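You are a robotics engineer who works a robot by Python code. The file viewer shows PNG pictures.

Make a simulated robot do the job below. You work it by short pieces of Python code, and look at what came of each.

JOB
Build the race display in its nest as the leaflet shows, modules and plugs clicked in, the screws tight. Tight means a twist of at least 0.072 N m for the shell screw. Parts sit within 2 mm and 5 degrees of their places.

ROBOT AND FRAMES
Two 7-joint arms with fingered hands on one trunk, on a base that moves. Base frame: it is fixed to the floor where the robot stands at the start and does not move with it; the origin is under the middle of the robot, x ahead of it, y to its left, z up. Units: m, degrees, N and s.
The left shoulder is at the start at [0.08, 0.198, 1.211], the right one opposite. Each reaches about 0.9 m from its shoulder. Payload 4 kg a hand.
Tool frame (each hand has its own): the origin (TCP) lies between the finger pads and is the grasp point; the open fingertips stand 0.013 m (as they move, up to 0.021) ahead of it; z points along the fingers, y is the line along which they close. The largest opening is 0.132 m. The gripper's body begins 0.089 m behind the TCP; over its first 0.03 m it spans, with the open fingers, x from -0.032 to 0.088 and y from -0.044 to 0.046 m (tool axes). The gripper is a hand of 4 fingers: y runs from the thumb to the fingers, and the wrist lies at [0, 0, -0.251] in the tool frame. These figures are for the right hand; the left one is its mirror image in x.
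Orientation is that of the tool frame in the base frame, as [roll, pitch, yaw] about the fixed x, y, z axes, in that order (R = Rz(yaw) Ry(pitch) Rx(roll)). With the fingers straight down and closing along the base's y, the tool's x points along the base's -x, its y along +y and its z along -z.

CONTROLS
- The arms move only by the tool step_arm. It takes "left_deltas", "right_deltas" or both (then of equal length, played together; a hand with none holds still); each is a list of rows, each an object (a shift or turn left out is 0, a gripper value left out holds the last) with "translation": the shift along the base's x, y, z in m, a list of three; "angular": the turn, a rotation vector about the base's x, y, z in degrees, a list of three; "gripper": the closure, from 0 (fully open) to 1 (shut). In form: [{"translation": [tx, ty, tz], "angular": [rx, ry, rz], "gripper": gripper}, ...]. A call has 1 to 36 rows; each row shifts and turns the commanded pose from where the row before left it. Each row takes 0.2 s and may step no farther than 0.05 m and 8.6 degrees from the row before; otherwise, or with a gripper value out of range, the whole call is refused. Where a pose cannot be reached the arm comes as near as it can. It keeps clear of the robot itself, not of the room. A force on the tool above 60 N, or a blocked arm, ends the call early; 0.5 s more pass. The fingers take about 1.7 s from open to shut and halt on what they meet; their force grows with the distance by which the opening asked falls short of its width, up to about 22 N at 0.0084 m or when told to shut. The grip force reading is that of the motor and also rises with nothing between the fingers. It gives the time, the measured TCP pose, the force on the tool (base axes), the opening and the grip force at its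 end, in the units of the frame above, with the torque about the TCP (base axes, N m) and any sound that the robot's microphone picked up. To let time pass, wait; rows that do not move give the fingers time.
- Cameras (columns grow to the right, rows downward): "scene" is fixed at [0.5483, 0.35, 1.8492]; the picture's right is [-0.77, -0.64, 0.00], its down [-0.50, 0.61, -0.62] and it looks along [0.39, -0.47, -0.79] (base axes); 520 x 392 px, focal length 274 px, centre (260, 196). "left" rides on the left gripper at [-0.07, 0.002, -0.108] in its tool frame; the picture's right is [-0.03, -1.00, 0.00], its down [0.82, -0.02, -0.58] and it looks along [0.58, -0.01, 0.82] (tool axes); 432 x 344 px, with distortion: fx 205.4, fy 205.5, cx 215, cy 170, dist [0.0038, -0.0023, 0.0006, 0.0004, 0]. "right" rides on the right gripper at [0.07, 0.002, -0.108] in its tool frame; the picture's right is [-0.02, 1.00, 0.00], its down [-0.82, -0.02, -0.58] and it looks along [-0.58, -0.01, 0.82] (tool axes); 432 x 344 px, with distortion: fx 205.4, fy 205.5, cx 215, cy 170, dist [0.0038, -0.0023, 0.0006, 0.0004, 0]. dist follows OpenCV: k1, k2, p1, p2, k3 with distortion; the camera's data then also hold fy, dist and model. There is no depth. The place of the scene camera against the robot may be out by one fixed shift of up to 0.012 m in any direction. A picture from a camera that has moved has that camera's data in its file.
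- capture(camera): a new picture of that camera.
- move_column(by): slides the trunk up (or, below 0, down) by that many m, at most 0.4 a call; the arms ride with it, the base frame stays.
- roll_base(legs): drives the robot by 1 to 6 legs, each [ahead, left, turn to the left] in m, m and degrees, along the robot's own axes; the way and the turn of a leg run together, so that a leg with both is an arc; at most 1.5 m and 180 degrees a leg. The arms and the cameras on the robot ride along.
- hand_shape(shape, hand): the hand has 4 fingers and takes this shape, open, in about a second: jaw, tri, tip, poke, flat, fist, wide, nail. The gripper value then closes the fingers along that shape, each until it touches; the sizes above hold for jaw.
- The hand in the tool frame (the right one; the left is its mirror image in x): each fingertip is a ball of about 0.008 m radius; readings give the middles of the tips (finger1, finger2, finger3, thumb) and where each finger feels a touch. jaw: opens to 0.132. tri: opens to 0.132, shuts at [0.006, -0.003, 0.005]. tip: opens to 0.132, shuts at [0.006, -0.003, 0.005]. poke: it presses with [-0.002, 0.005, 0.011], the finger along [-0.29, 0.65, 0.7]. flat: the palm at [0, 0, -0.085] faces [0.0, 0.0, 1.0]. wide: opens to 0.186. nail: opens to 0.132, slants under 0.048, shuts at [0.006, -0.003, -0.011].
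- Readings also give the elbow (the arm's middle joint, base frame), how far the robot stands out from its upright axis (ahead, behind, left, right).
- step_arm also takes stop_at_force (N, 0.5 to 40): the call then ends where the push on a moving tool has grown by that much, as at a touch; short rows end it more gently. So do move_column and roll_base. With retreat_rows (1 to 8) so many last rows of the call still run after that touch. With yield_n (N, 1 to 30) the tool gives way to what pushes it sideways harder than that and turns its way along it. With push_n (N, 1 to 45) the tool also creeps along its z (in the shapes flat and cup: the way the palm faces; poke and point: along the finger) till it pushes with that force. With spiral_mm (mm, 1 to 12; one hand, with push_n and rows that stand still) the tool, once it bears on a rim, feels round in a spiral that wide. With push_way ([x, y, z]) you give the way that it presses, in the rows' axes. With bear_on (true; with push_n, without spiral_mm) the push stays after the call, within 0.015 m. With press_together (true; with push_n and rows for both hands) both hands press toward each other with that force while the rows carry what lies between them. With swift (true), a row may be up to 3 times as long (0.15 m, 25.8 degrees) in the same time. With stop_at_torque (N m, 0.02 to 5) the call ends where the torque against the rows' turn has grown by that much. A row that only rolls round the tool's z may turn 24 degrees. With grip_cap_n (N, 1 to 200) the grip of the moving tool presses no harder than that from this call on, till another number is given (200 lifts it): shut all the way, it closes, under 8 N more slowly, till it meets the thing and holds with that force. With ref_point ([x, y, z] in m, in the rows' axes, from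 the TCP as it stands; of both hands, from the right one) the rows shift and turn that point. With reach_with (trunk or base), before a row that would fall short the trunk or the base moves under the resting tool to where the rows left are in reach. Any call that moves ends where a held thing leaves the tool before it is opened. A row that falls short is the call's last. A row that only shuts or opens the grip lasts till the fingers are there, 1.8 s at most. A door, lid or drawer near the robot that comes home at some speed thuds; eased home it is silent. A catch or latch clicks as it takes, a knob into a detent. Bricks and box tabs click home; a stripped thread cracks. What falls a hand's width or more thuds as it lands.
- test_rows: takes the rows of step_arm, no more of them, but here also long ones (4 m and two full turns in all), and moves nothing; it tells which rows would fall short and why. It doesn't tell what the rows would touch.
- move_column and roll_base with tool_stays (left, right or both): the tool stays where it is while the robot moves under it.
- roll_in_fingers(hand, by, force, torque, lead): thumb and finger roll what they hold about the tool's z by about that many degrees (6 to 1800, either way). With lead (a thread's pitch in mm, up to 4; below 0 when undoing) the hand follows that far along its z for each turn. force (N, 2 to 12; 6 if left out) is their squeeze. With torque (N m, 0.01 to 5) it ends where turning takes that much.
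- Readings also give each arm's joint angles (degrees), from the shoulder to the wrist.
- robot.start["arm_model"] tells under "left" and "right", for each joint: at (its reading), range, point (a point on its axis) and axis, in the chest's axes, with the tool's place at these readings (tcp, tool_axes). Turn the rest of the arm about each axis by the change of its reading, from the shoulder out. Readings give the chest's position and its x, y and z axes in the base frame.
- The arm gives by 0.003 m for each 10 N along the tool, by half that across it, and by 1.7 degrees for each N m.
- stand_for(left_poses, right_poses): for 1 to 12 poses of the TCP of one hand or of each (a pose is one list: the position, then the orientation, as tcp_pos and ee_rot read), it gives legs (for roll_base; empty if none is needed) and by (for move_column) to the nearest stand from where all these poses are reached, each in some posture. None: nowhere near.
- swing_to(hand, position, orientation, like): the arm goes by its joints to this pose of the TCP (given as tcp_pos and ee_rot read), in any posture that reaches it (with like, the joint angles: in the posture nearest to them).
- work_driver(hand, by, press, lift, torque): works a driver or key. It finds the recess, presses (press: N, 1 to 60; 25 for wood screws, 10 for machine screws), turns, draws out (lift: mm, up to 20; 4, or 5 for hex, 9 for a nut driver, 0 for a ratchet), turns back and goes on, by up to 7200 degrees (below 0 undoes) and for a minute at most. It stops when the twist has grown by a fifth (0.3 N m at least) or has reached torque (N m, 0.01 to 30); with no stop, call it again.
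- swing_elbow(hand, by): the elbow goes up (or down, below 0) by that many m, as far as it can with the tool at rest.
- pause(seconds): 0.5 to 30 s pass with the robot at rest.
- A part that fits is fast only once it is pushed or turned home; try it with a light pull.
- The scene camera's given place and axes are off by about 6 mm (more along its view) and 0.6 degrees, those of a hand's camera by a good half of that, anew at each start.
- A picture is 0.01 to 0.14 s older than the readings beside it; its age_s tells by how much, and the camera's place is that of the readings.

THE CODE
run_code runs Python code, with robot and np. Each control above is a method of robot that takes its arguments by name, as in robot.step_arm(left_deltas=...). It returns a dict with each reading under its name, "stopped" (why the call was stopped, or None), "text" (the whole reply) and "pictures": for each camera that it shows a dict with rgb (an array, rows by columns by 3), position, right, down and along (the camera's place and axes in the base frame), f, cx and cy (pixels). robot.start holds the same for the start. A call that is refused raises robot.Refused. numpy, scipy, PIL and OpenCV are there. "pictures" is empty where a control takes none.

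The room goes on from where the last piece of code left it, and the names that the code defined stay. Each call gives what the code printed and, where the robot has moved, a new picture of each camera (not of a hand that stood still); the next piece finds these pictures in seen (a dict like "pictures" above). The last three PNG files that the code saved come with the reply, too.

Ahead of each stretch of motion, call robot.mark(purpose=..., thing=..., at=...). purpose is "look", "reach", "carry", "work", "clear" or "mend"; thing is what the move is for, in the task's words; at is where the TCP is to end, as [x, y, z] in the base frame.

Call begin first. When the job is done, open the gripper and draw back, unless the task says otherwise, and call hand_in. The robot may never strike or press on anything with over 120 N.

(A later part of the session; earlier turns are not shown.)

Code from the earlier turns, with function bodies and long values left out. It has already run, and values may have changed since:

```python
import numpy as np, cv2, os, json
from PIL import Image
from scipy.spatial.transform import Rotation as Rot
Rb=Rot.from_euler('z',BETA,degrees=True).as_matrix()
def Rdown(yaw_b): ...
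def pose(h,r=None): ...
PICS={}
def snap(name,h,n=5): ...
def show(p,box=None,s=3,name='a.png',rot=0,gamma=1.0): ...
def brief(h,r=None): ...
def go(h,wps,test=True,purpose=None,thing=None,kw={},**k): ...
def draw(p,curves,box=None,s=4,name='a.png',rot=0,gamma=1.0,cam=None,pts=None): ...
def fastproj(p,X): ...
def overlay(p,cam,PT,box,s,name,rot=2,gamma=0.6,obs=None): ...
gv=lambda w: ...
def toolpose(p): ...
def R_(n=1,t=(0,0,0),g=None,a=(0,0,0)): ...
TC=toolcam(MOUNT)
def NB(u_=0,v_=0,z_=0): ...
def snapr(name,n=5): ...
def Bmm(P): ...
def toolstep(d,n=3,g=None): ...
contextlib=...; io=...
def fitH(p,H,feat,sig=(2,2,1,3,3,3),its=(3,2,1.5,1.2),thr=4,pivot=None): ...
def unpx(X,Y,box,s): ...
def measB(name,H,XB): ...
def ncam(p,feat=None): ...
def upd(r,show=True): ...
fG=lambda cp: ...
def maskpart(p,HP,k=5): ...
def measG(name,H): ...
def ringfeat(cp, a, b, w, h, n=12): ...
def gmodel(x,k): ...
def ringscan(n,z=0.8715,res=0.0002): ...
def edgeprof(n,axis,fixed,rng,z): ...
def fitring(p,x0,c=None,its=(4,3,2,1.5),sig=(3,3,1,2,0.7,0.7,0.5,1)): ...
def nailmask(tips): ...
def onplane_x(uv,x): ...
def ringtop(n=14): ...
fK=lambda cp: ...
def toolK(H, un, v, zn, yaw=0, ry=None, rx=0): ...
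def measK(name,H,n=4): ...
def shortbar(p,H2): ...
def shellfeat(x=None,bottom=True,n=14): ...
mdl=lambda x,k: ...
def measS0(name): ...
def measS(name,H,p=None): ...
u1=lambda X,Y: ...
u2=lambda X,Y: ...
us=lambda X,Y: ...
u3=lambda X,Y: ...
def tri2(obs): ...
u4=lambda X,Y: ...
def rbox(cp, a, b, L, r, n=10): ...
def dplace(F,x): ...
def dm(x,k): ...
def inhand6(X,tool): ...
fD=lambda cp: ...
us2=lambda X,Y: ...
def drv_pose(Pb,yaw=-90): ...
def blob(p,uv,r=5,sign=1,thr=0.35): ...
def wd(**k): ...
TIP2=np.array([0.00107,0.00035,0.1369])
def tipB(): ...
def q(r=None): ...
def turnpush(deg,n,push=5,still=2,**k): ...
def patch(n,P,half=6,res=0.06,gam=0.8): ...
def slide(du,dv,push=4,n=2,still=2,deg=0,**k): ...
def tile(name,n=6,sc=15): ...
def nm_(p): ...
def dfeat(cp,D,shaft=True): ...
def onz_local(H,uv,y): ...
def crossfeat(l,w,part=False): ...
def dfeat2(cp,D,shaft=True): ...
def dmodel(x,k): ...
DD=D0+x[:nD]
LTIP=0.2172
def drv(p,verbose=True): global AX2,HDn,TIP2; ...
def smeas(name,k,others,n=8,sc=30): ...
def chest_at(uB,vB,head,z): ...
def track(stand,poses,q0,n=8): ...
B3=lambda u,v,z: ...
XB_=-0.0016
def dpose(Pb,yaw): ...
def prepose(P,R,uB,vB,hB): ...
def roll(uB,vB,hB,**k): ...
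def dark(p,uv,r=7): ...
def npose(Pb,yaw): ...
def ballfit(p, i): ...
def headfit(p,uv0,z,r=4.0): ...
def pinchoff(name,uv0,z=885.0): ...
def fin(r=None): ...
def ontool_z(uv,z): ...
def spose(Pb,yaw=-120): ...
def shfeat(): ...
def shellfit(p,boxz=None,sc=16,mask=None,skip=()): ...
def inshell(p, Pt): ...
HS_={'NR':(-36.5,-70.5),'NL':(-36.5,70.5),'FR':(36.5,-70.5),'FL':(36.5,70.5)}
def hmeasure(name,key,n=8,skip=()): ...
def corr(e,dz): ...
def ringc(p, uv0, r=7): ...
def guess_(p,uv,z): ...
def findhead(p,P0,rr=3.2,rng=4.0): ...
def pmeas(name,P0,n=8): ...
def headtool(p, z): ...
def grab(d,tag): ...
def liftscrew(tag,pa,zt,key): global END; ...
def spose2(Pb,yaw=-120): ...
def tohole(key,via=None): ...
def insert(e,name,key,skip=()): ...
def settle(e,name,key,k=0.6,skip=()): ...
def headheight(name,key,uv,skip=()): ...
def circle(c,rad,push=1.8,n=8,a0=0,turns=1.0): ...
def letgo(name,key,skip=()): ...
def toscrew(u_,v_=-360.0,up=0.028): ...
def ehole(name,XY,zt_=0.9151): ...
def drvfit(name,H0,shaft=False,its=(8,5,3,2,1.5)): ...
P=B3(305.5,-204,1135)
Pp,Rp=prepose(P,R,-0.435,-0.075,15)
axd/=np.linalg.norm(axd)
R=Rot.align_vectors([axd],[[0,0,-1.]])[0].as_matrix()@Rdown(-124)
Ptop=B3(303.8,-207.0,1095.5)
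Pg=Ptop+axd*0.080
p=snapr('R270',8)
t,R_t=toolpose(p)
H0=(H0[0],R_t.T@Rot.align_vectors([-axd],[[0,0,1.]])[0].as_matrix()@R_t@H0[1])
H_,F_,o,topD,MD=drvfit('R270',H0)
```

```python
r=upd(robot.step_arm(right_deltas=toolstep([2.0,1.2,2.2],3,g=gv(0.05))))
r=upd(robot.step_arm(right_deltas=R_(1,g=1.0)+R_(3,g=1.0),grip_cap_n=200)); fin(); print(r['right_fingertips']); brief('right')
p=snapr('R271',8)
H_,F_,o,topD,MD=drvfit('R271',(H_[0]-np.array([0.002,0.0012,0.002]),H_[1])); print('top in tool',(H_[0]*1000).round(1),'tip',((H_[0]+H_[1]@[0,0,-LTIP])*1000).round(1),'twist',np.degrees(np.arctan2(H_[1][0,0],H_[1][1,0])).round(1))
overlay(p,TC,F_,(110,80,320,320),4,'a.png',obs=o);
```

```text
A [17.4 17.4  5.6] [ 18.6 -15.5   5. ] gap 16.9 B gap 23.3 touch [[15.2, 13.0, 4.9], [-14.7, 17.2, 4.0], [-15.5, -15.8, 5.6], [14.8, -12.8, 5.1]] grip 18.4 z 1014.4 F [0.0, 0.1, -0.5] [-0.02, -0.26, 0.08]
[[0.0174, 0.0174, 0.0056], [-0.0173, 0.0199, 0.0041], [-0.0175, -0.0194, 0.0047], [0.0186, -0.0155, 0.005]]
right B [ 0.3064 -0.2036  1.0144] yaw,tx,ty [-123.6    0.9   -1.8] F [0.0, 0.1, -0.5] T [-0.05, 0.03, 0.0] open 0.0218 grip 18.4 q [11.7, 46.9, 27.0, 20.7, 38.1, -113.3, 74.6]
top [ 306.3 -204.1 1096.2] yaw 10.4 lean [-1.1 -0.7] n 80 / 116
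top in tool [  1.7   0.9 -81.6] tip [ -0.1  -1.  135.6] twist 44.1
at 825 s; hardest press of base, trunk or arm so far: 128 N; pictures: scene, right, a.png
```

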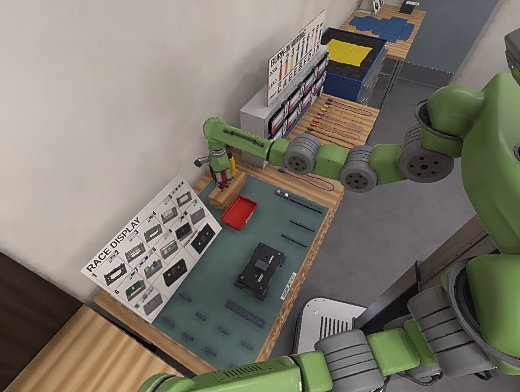

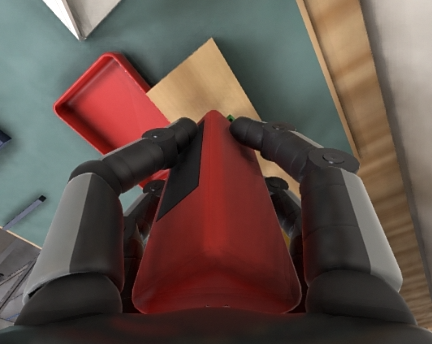

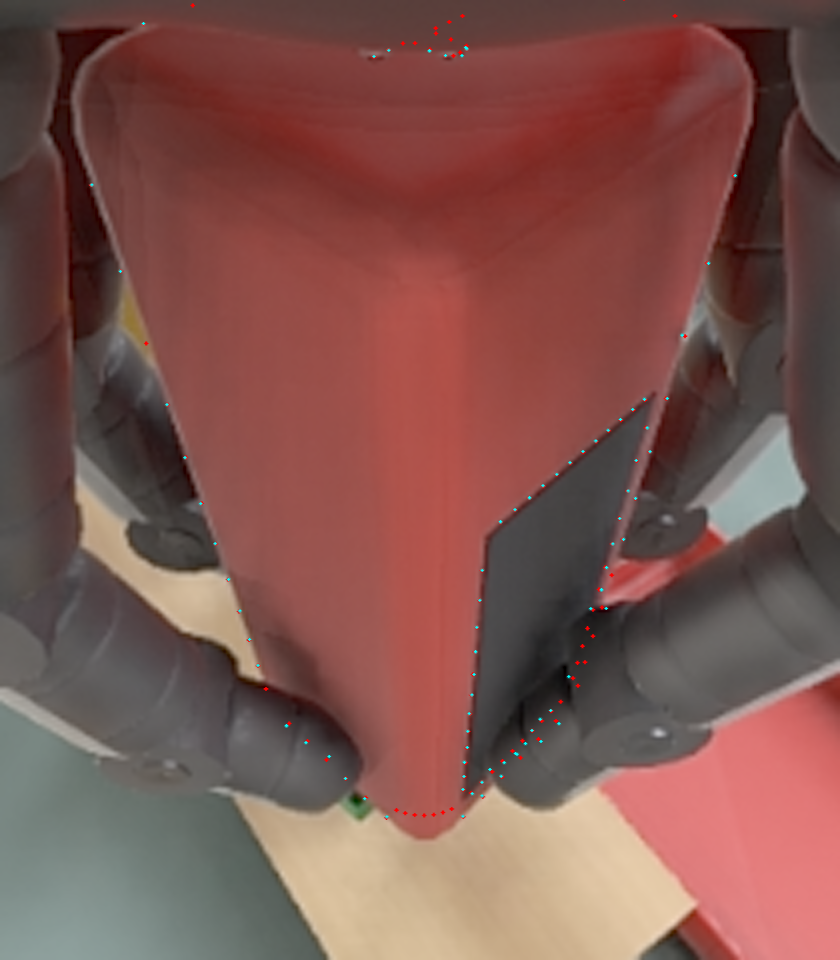

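```python
DRV2=dict(tool=toolpose(PICS['R271']),H=H_,cmd=pose('right'))
HDn=H_; t,R=pose('right')
robot.mark(purpose='carry',thing='driver',at=[float(x) for x in NB(-37,-70,37.7+8.5+146)])
go('right',[(t+Rb@np.array([0.0008,0.0003,0.088]),Rdown(-123.6))],vmax=0.02,kw=dict(stop_at_force=10)); fin()
p=snapr('R272',10)
def dfeat3(cp):
    F=dfeat2(cp,DD); P=F[0]; k=~((np.abs(P[:,2]+DD[8])<0.01)|(P[:,2]>0.1))   # no collar, no cross
    return P[k],F[1][k]
DMASK=np.zeros((344,432),np.uint8)
cv2.fillPoly(DMASK,[np.array([(228,118),(232,135),(262,155),(280,180),(340,200),(340,110)],np.int32),np.array([(198,118),(196,135),(168,168),(160,185),(100,200),(100,110)],np.int32)],1); DMASK=DMASK>0
def drv(p,verbose=True,shaft=True):
    global HDn,TIP2,AX2
    q_=nm_(p); q_['mask']=DMASK
    for its in ((4,2.5,1.5),(1.5,1.2)):
        cp=(TC['position']-HDn[0])@HDn[1]*1000
        with contextlib.redirect_stdout(io.StringIO()):
            HDn,F_,o=fitH(q_,HDn,dfeat3(cp),sig=(2,2,1,2,2,4),its=its,thr=3)
    TIP2=HDn[0]+HDn[1]@[0,0,-LTIP]+np.array([XB_,0,0]); AX2=-HDn[1][:,2]
    if verbose: print('   in hand: top',(HDn[0]*1000).round(1),'tip',(TIP2*1000).round(1),'twist',np.degrees(np.arctan2(HDn[1][0,0],HDn[1][1,0])).round(1))
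    return F_,o
F_,o=drv(p); overlay(p,TC,F_,(110,80,320,320),4,'a.png',obs=o)
draw(p,[fastproj(TC,TIP2[None])],(195,80,235,120),22,'b.png',2,0.8);
```

```text
right B [ 0.3064 -0.2045  1.104 ] yaw,tx,ty [-123.8    0.3    0.3] F [-0.9, 0.0, -2.9] T [-0.02, 0.01, 0.04] open 0.0215 grip 21.9 q [11.5, 53.0, 33.2, 16.5, 46.7, -128.9, 84.0]
  > right_touch: [[0.0152, 0.0131, 0.0046], [-0.0155, 0.0159, 0.0038], [-0.0153, -0.0159, 0.0047], [0.0149, -0.0116, 0.0056]]
  > right joints allow a turn about the tool's z of: [90.0, -260.0]
  > hardest press of base, trunk or arm so far: 128 N
  > stops so far: 3
   A [17.4 17.4  5.6] [ 18.6 -15.5   5. ] gap 16.9 B gap 22.3 touch [[15.2, 13.1, 4.6], [-15.5, 15.9, 3.8], [-15.3, -15.9, 4.7], [14.9, -11.6, 5.6]] grip 21.9 z 1104.0 F [-0.9, 0.0, -2.9] None
   in hand: top [  1.3   1.  -81.7] tip [ -1.1  -0.8 135.5] twist 44.2
at 830 s; hardest press of base, trunk or arm so far: 128 N; pictures: scene, right, a.png, b.png
```

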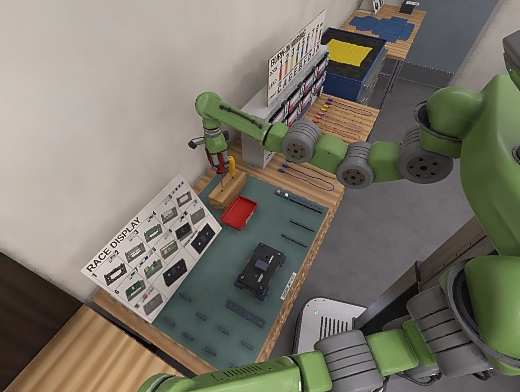

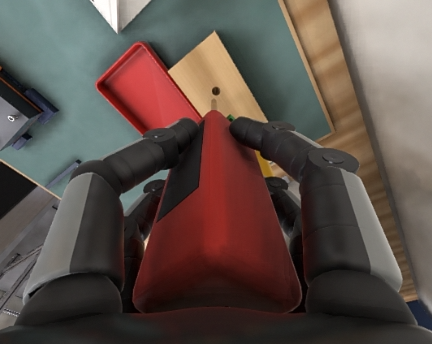

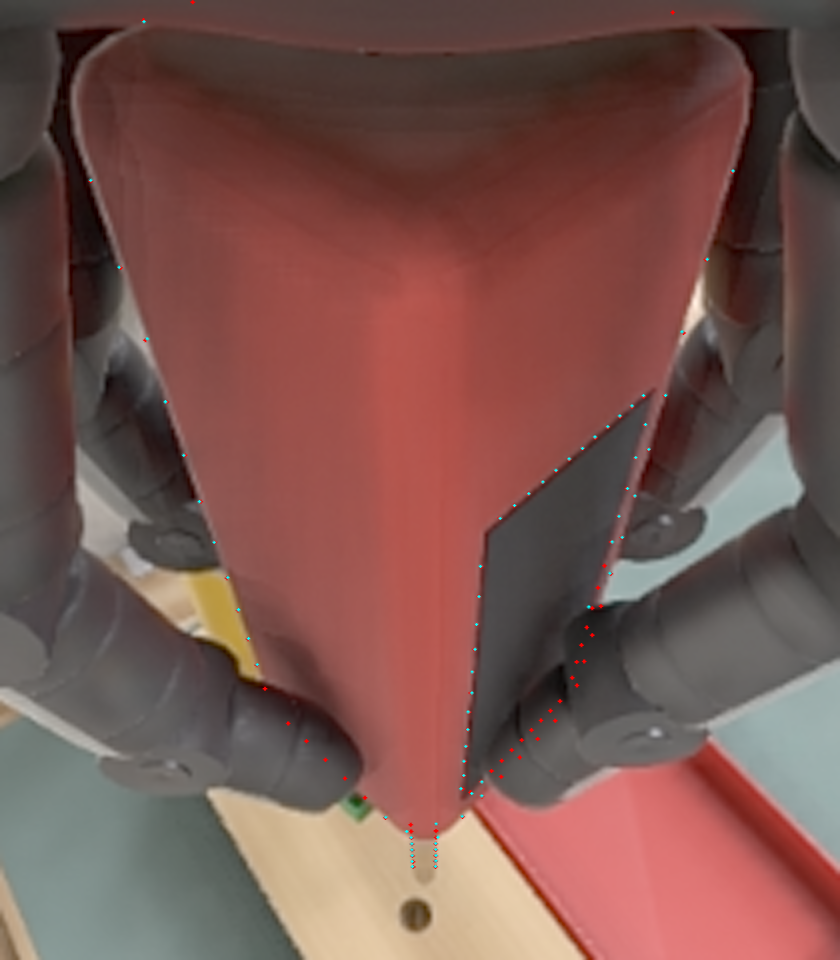

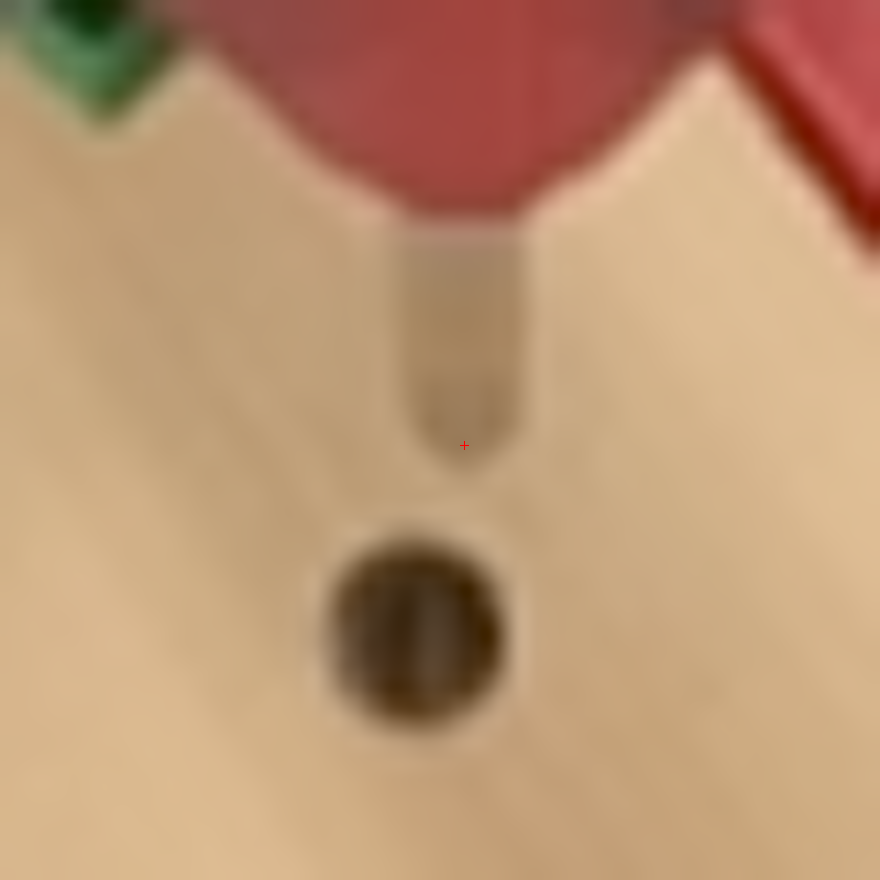

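```python
roll(-0.552,-0.03,0)
HEADZ=8.4
def overscrew(key,h=9.0,up=0.0,yaw=-120):
    Pn=NB(HS_[key][0]+0.1,HS_[key][1]+0.1,37.4+HEADZ+h); P,R=dpose(Pn,yaw); t,R0_=pose('right')
    w=[]
    if up: w+=[(t+[0,0,up*0.6],R0_),(t+np.array([0,0,up])+0.2*(P-t)*[1,1,0],R)]
    w+=[(P+[0,0,0.012]+0.12*(t-P)*[1,1,0],R),(P,R)]
    go('right',w,purpose='reach',thing='shell screw')
overscrew('NR',10)
p=snapr('R273',10); drv(p); t,R=toolpose(p); print('tip',Bmm(t+R@TIP2))
draw(p,[fastproj(TC,TIP2[None])],(195,80,235,120),22,'b.png',2,0.6); show(p,(110,0,330,130),6,'a.png',rot=2,gamma=0.6)
```

```text
base B [-0.553 -0.031] head -0.6 R shoulder [-0.4737 -0.2295  1.4026]
right B [ 0.1281 -0.3518  1.1043] yaw,tx,ty [-139.5    0.4    0.2] F [0.4, 1.0, -3.3] T [0.02, -0.04, 0.01] open 0.0213 grip 21.9 q [11.5, 53.2, 32.8, 16.5, 46.5, -128.7, 83.9]
right B [-0.0329 -0.0657  1.0674] yaw,tx,ty [-120.2    0.5   -0.7] F [-0.4, -1.1, -3.5] T [0.03, -0.01, -0.02] open 0.0214 grip 21.8 q [-20.9, -3.5, 89.1, 22.8, 52.2, -137.3, 102.9]
  > right_touch: [[0.0151, 0.0125, 0.0053], [-0.0148, 0.016, 0.0035], [-0.015, -0.0162, 0.0054], [0.0157, -0.013, 0.005]]
  > right joints allow a turn about the tool's z of: [70.0, -290.0]
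  > hardest press of base, trunk or arm so far: 128 N
  > stops so far: 3
   in hand: top [  1.2   0.9 -81.6] tip [ -0.8  -0.3 135.6] twist 44.8
tip [-30.9549 -65.5132 931.7191]
at 835 s; hardest press of base, trunk or arm so far: 128 N; pictures: scene, right, left, b.png, a.png
```

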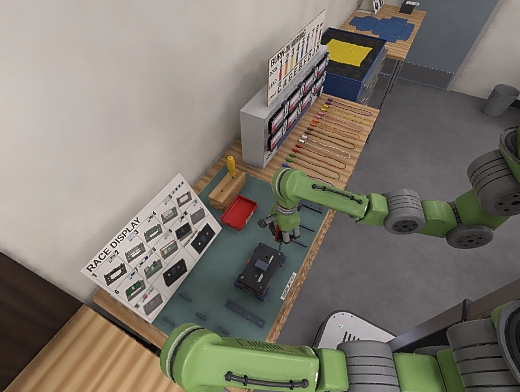

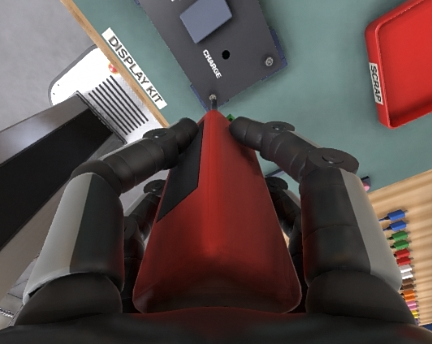

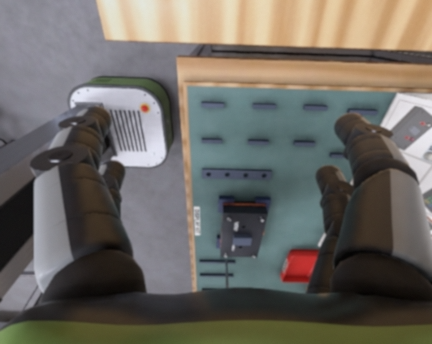

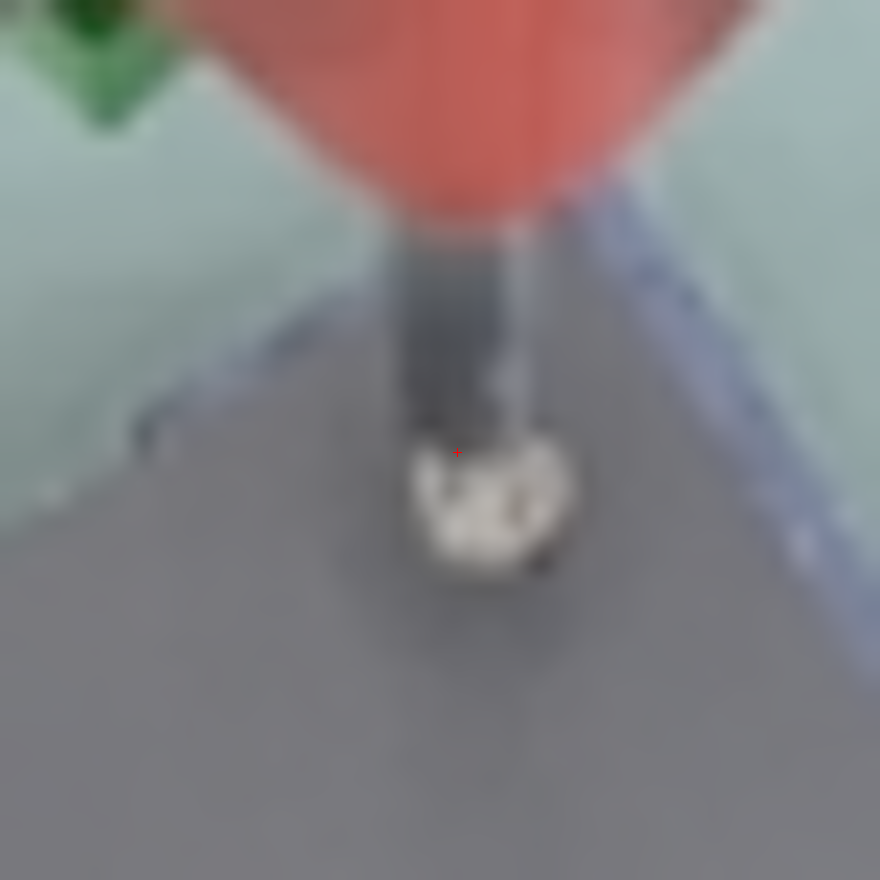

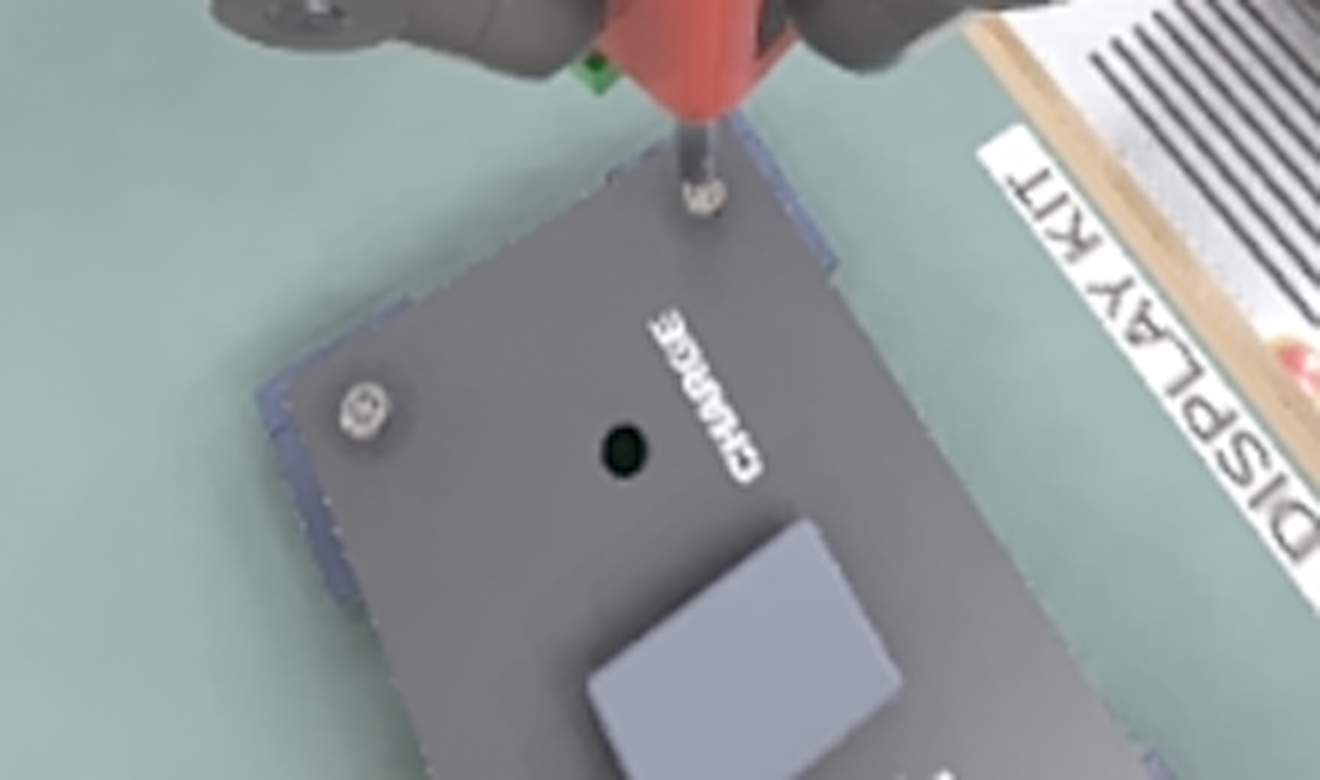

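```python
bT=(195,80,235,120)
TIP2=np.array([-0.0009,-0.0007,0.1356])
def eoff(name,XY,z=923.6):
    p=PICS[name]; t,R=toolpose(p); h=guess_(p,unpx(*XY,bT,22),z/1000); e=Bmm(t+R@TIP2)-h; print('   head',h.round(1),'tip rel.',e.round(2)); return e
e=eoff('R273',(493,497))
def seat(e,name):
    robot.mark(purpose='work',thing='shell screw',at=[float(x) for x in pose('right')[0]+np.array([0,0,-(e[2]+4)/1000])])
    corr(e,-(e[2]-4.2))
    r=upd(robot.step_arm(right_deltas=R_(7),push_n=3.5)); q()
    p=snapr(name,4); t,R=toolpose(p); print('   cam tip',Bmm(t+R@TIP2).round(1))
    Image.fromarray(draw(p,[fastproj(TC,TIP2[None])],bT,22,None,2,0.6)).save('a.png')
seat(e,'R274')
```

```text
head [-32.5 -64.3 923.6] tip rel. [ 1.19 -1.07  8.14]
tip [-33.9 -65.5 924.7] ang [-120.3    0.5   -0.7] F [0.2, 0.7, 0.8] [-0.09, 0.12, -0.36] T [0.07, -0.01, 0.01] | None None
   cam tip [-33.3 -65.4 925. ]
at 838 s; hardest press of base, trunk or arm so far: 128 N; pictures: scene, right, a.png
```

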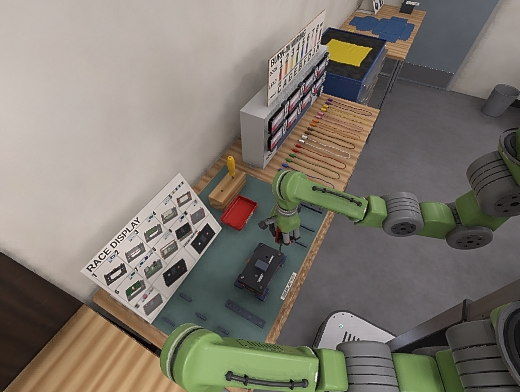

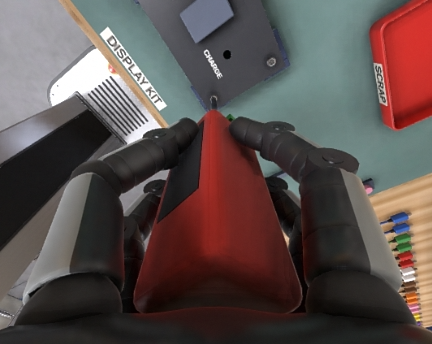

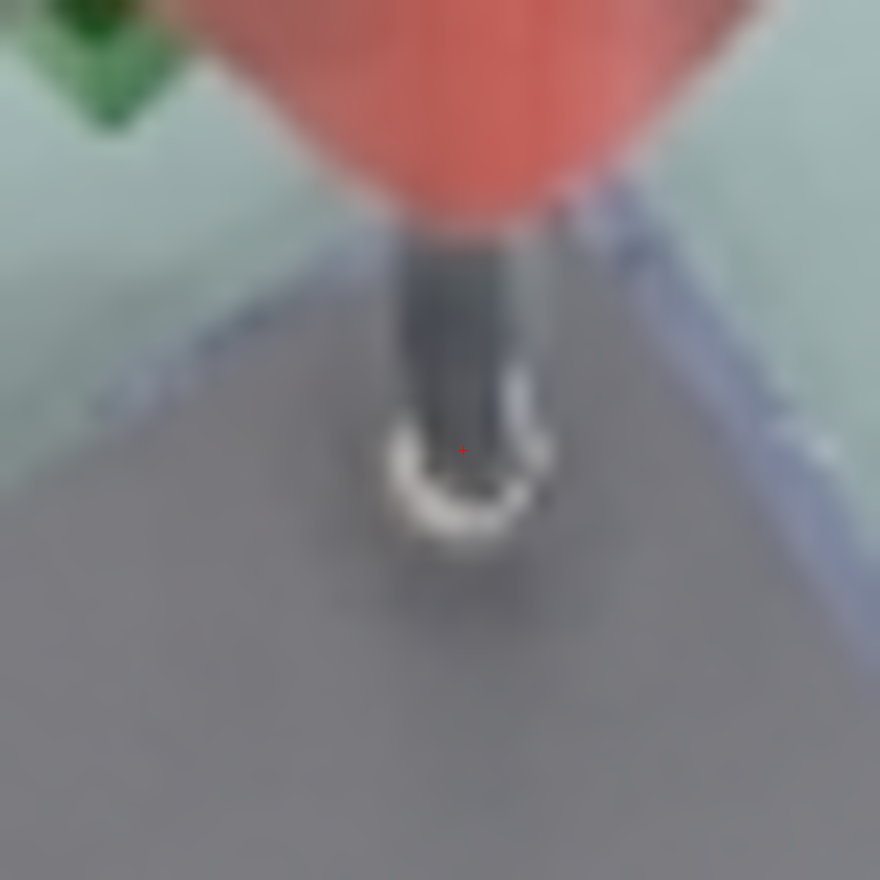

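```python
def run(n,push=10):
    z0=pose('right')[0][2]; r=upd(robot.step_arm(right_deltas=R_(n),push_n=push)); q(); print('   t',r['time'],'went %.1f'%((z0-pose('right')[0][2])*1000),[l for l in r['text'].split('\n') if not l.startswith(('left_','right','chest','trunk','stands','robot','time','hardest','stops'))])
    return r
run(10); run(5);
```

```text
tip [-31.8 -64.8 922.3] ang [-120.2    0.5   -0.9] F [-0.5, -0.1, 6.4] [-0.07, 0.06, 5.61] T [-0.02, 0.0, 0.05] | None None
   t 840.4 went 2.4 []
tip [-32.1 -64.4 922.9] ang [-120.2    0.7   -0.8] F [-0.4, 0.1, 6.0] [-0.19, 0.33, 5.99] T [0.02, 0.02, -0.01] | None None
   t 842.2 went -0.6 []
at 843 s; hardest press of base, trunk or arm so far: 128 N; pictures: scene
```

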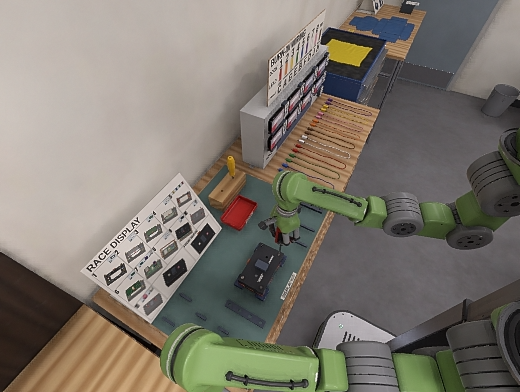

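```python
ims=[]
for i in range(4):
    p=snapr('R275_%d'%i,1); ims.append(draw(p,[fastproj(TC,TIP2[None])],(200,86,228,114),12,None,2,0.6))
Image.fromarray(np.hstack(ims)).save('a.png')
r=upd(robot.pause(seconds=0.5)); q(); print(r['time'])
p=snapr('R276',4); t,R=toolpose(p); drv(p); print('   cam tip',Bmm(t+R@TIP2).round(1))
L=snap('L276','left',6); show(L,(195,185,285,290),9,'b.png',gamma=0.6)
```

```text
tip [-32.9 -63.9 919.6] ang [-120.2    0.4   -0.6] F [0.0, -0.9, 1.8] [-0.13, -0.08, 1.44] T [0.03, 0.01, 0.08] | None None
848.5
   in hand: top [  1.2   1.2 -81.9] tip [ -0.8  -0.9 135.3] twist 44.8
   cam tip [-32.5 -64.2 920.1]
at 849 s; hardest press of base, trunk or arm so far: 128 N; pictures: scene, a.png, b.png
```

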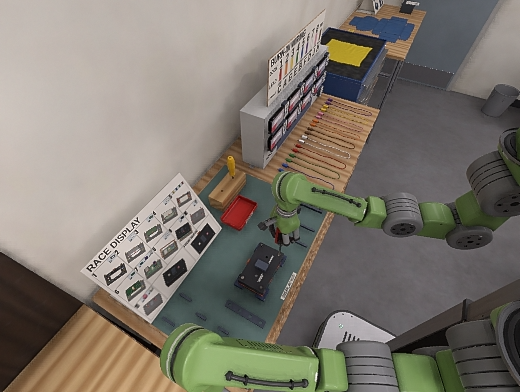

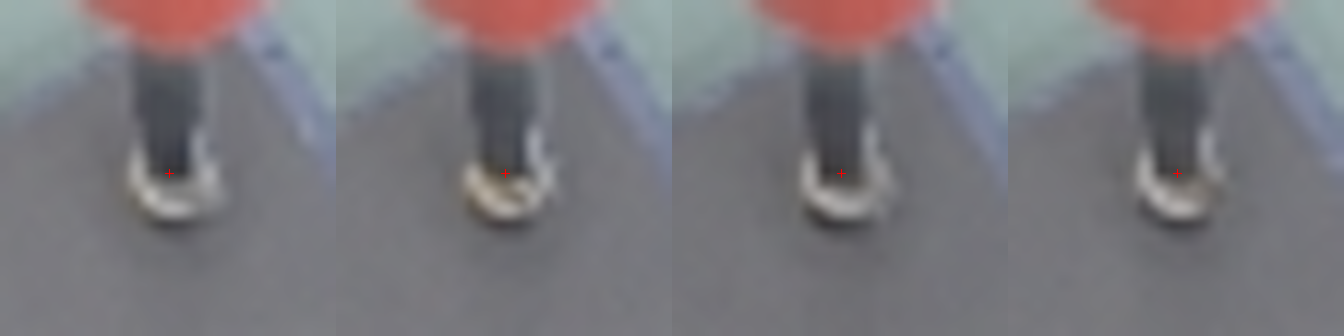

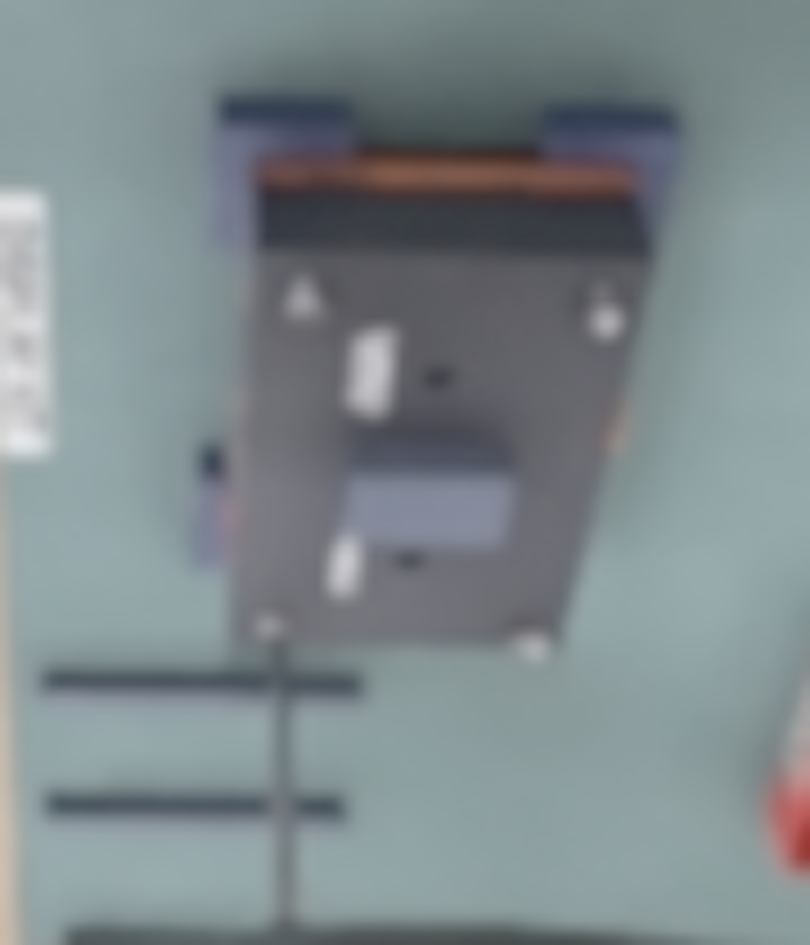

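```python
run(10); 
```

```text
tip [-32.5 -64.  920.2] ang [-119.9    0.3   -0.9] F [-0.2, 0.3, 8.6] [-0.11, -0.14, 6.4] T [-0.01, -0.05, 0.06] | None None
   t 850.7 went -0.3 []
at 851 s; hardest press of base, trunk or arm so far: 128 N; pictures: scene
```

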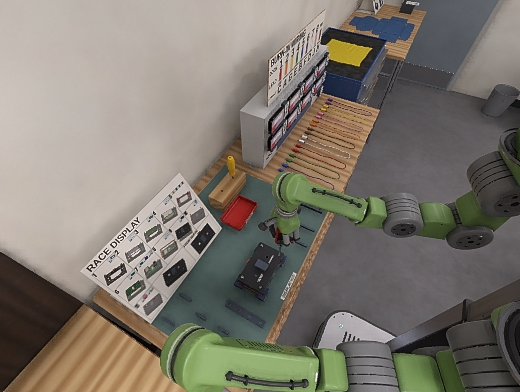

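```python
T=[]
for i in range(4):
    r=upd(robot.pause(seconds=0.5)); T.append(r['right_wrist_torque']); q()
print(np.mean(T,0), r['time']); print([k for k in r.keys()])
ims=[]
for i in range(4):
    p=snapr('R277_%d'%i,1); ims.append(draw(p,[],(200,86,228,114),12,None,2,0.6))
Image.fromarray(np.hstack(ims)).save('a.png'); drv(p)
```

```text
tip [-33.8 -65.1 920. ] ang [-119.9    0.3   -0.9] F [-0.2, -0.2, 5.4] [0.27, 0.15, 6.64] T [-0.02, 0.0, 0.08] | None None
tip [-34.1 -65.2 919.9] ang [-119.9    0.3   -0.7] F [1.2, 1.0, 4.7] [0.26, -0.57, 6.64] T [0.0, -0.03, 0.05] | None None
tip [-34.1 -65.  919.9] ang [-119.9    0.4   -0.8] F [0.2, -0.5, 5.8] [-0.04, -0.5, 6.64] T [-0.02, 0.0, 0.03] | None None
tip [-34.  -65.  920.4] ang [-119.9    0.4   -0.8] F [0.9, 0.0, 1.6] [-0.2, 0.24, 6.44] T [-0.03, 0.0, 0.0] | None None
[-0.0175 -0.0075  0.04  ] 855.9
['stopped', 'text', 'time', 'left_tcp_pos', 'left_ee_rot', 'left_contact_force', 'left_mean force', 'left_wrist_torque', 'left_opening', 'left_grip_force', 'left_shape', 'left_fingertips', 'left_joint angles', 'left_elbow', 'right_tcp_pos', 'right_ee_rot', 'right_contact_force', 'right_mean force', 'right_wrist_torque', 'right_opening', 'right_grip_force', 'right_shape', 'right_fingertips', 'right_touch', 'right_joint angles', 'right_elbow', 'trunk travel left (down, up)', 'robot x, y, heading', 'stands out', 'chest position', 'chest axes', 'hardest press of base, trunk or arm so far', 'stops so far', 'pictures']
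   in hand: top [  1.4   0.6 -82.9] tip [ -0.6  -0.7 134.3] twist 44.4
at 858 s; hardest press of base, trunk or arm so far: 128 N; pictures: scene, a.png
```

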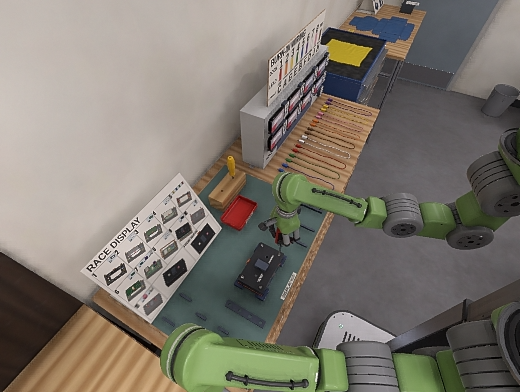

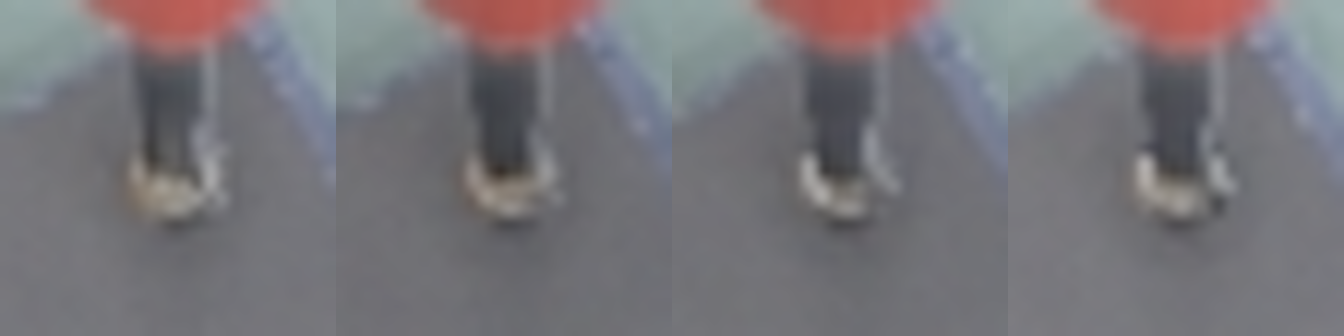

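```python
run(6,18)
r=upd(robot.pause(seconds=0.5)); q()
r=upd(robot.step_arm(right_deltas=R_(2,[0,0,0.0027])+R_(2))); q()
p=snapr('R278',6); drv(p); t,R=toolpose(p); print('   cam tip',Bmm(t+R@TIP2).round(1))
Image.fromarray(draw(p,[fastproj(TC,TIP2[None])],bT,22,None,2,0.6)).save('a.png')
```

```text
tip [-34.  -63.8 919.1] ang [-119.8    0.4   -0.9] F [-0.3, -0.6, 15.4] [-0.31, -0.46, 13.63] T [-0.06, 0.01, 0.26] | None None
   t 861.7 went 2.3 []
tip [-33.5 -64.4 920.3] ang [-119.8    0.3   -1. ] F [-1.1, -1.1, 16.3] [-0.31, -0.68, 16.24] T [-0.06, 0.04, 0.01] | None None
tip [-34.1 -65.4 920.1] ang [-119.9    0.3   -0.6] F [0.2, -0.7, 4.2] [0.19, -0.62, 5.65] T [0.02, -0.05, 0.04] | None None
   in hand: top [  1.6   0.6 -83.8] tip [ -0.5  -0.8 133.4] twist 44.5
   cam tip [-32.5 -64.9 920.4]
at 867 s; hardest press of base, trunk or arm so far: 128 N; pictures: scene, a.png
```

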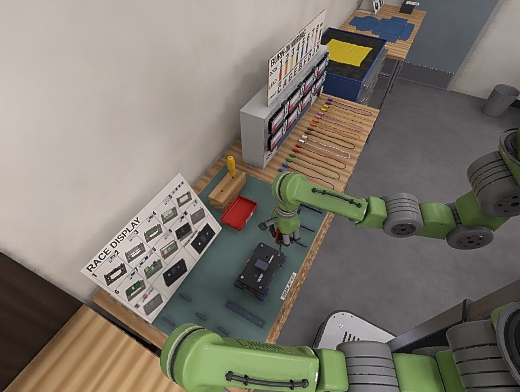

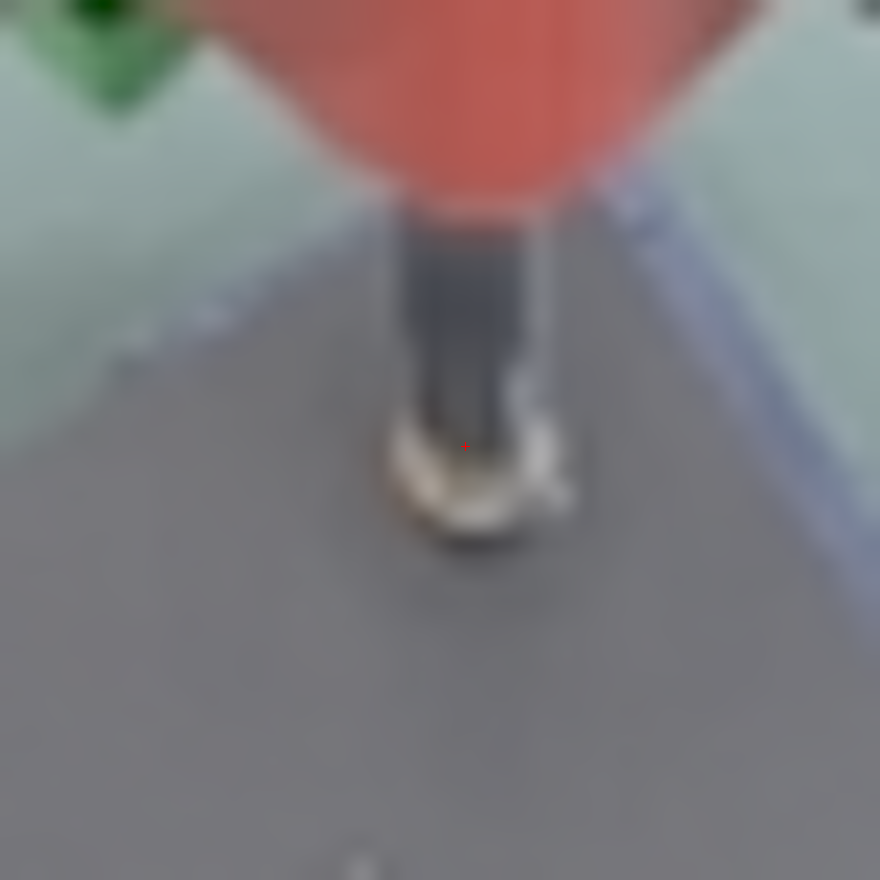

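```python
robot.mark(purpose='clear',thing='shell screw',at=[float(x) for x in pose('right')[0]+np.array([0,0,0.022])])
r=upd(robot.step_arm(right_deltas=R_(2,[0,0,0.005])+R_(2,[0,0,0.007]))); q()
p=snapr('R279',10); drv(p); t,R=toolpose(p); print('   cam tip',Bmm(t+R@TIP2).round(1))
Image.fromarray(draw(p,[fastproj(TC,TIP2[None])],bT,22,None,2,0.6)).save('a.png')
L=snap('L279','left',10); show(L,(195,185,285,290),9,'b.png',gamma=0.6)
```

```text
tip [-32.1 -63.9 941.7] ang [-120.     0.3   -0.6] F [-0.2, -0.2, -3.9] None T [-0.01, -0.02, 0.04] | None None
   in hand: top [  1.4   0.6 -83.5] tip [ -0.2  -1.1 133.6] twist 44.2
   cam tip [-32.3 -63.9 941.5]
at 869 s; hardest press of base, trunk or arm so far: 128 N; pictures: scene, right, a.png, b.png
```

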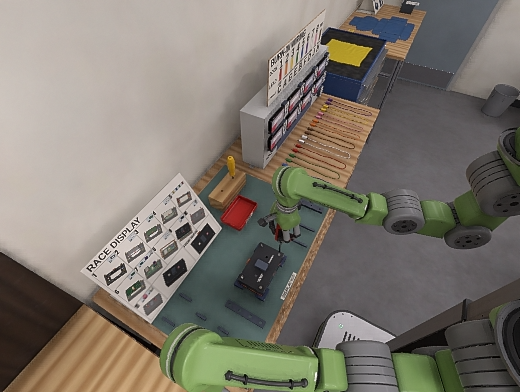

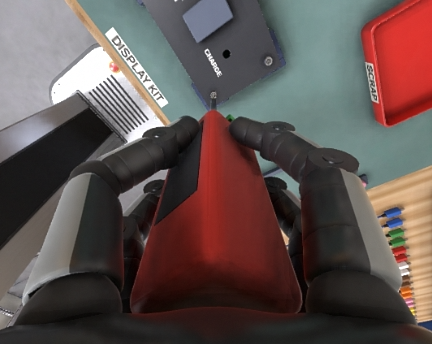

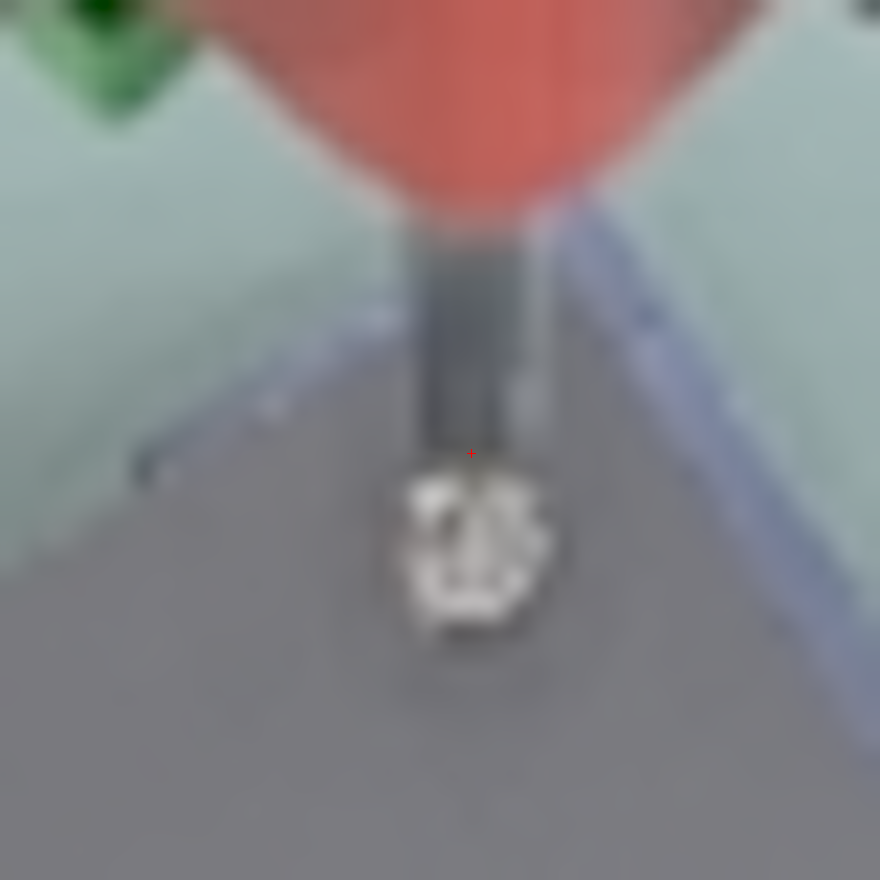

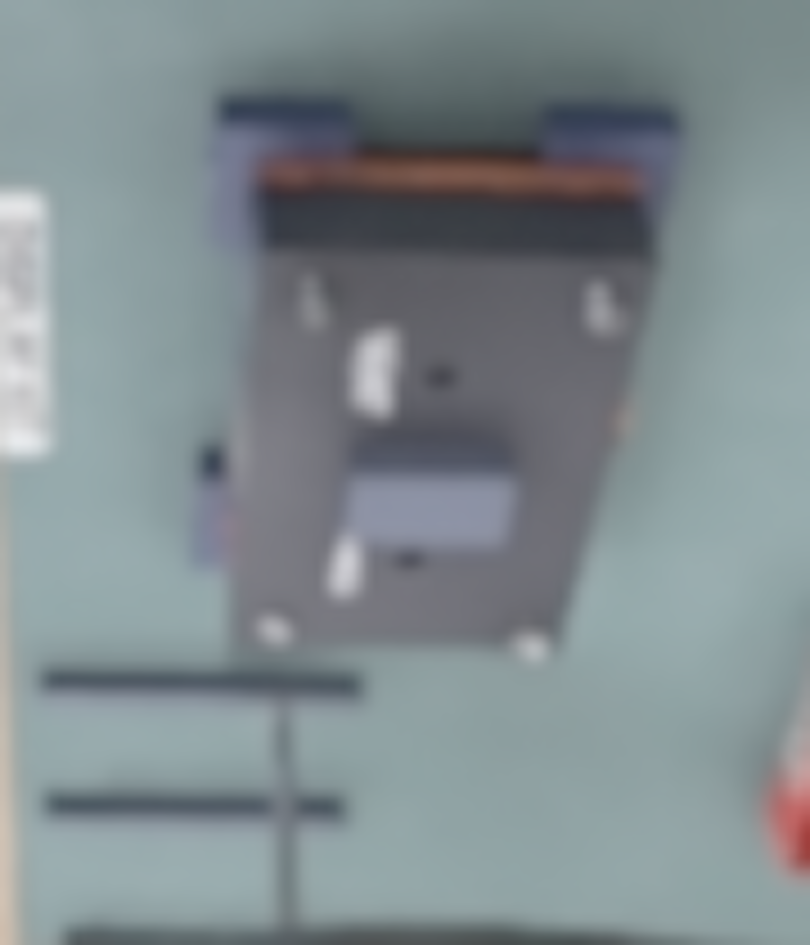

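```python
TIP2=np.array([-0.0004,-0.0010,0.1336])
overscrew('FL',10,up=0.012)
p=snapr('R280',10); drv(p); t,R=toolpose(p); print('tip',Bmm(t+R@TIP2))
draw(p,[fastproj(TC,TIP2[None])],bT,22,'b.png',2,0.6); show(p,(110,50,330,180),6,'a.png',rot=2,gamma=0.6)
```

```text
right B [0.0371 0.0751 1.0672] yaw,tx,ty [-120.     0.2   -0.6] F [-0.5, 1.4, -3.9] T [0.02, -0.02, -0.01] open 0.0228 grip 21.8 q [-31.3, 41.1, 47.2, 11.6, 42.6, -123.0, 103.6]
  > right_touch: [[0.0146, 0.0129, 0.0053], [-0.0154, 0.0156, 0.0035], [-0.0151, -0.0159, 0.0043], [0.0164, -0.012, 0.0041]]
  > right joints allow a turn about the tool's z of: [70.0, -290.0]
  > hardest press of base, trunk or arm so far: 128 N
  > stops so far: 3
   in hand: top [  1.5   0.6 -83.5] tip [ -0.2  -1.  133.7] twist 44.3
tip [ 39.2686  74.8354 933.6707]
at 871 s; hardest press of base, trunk or arm so far: 128 N; pictures: scene, right, b.png, a.png
```

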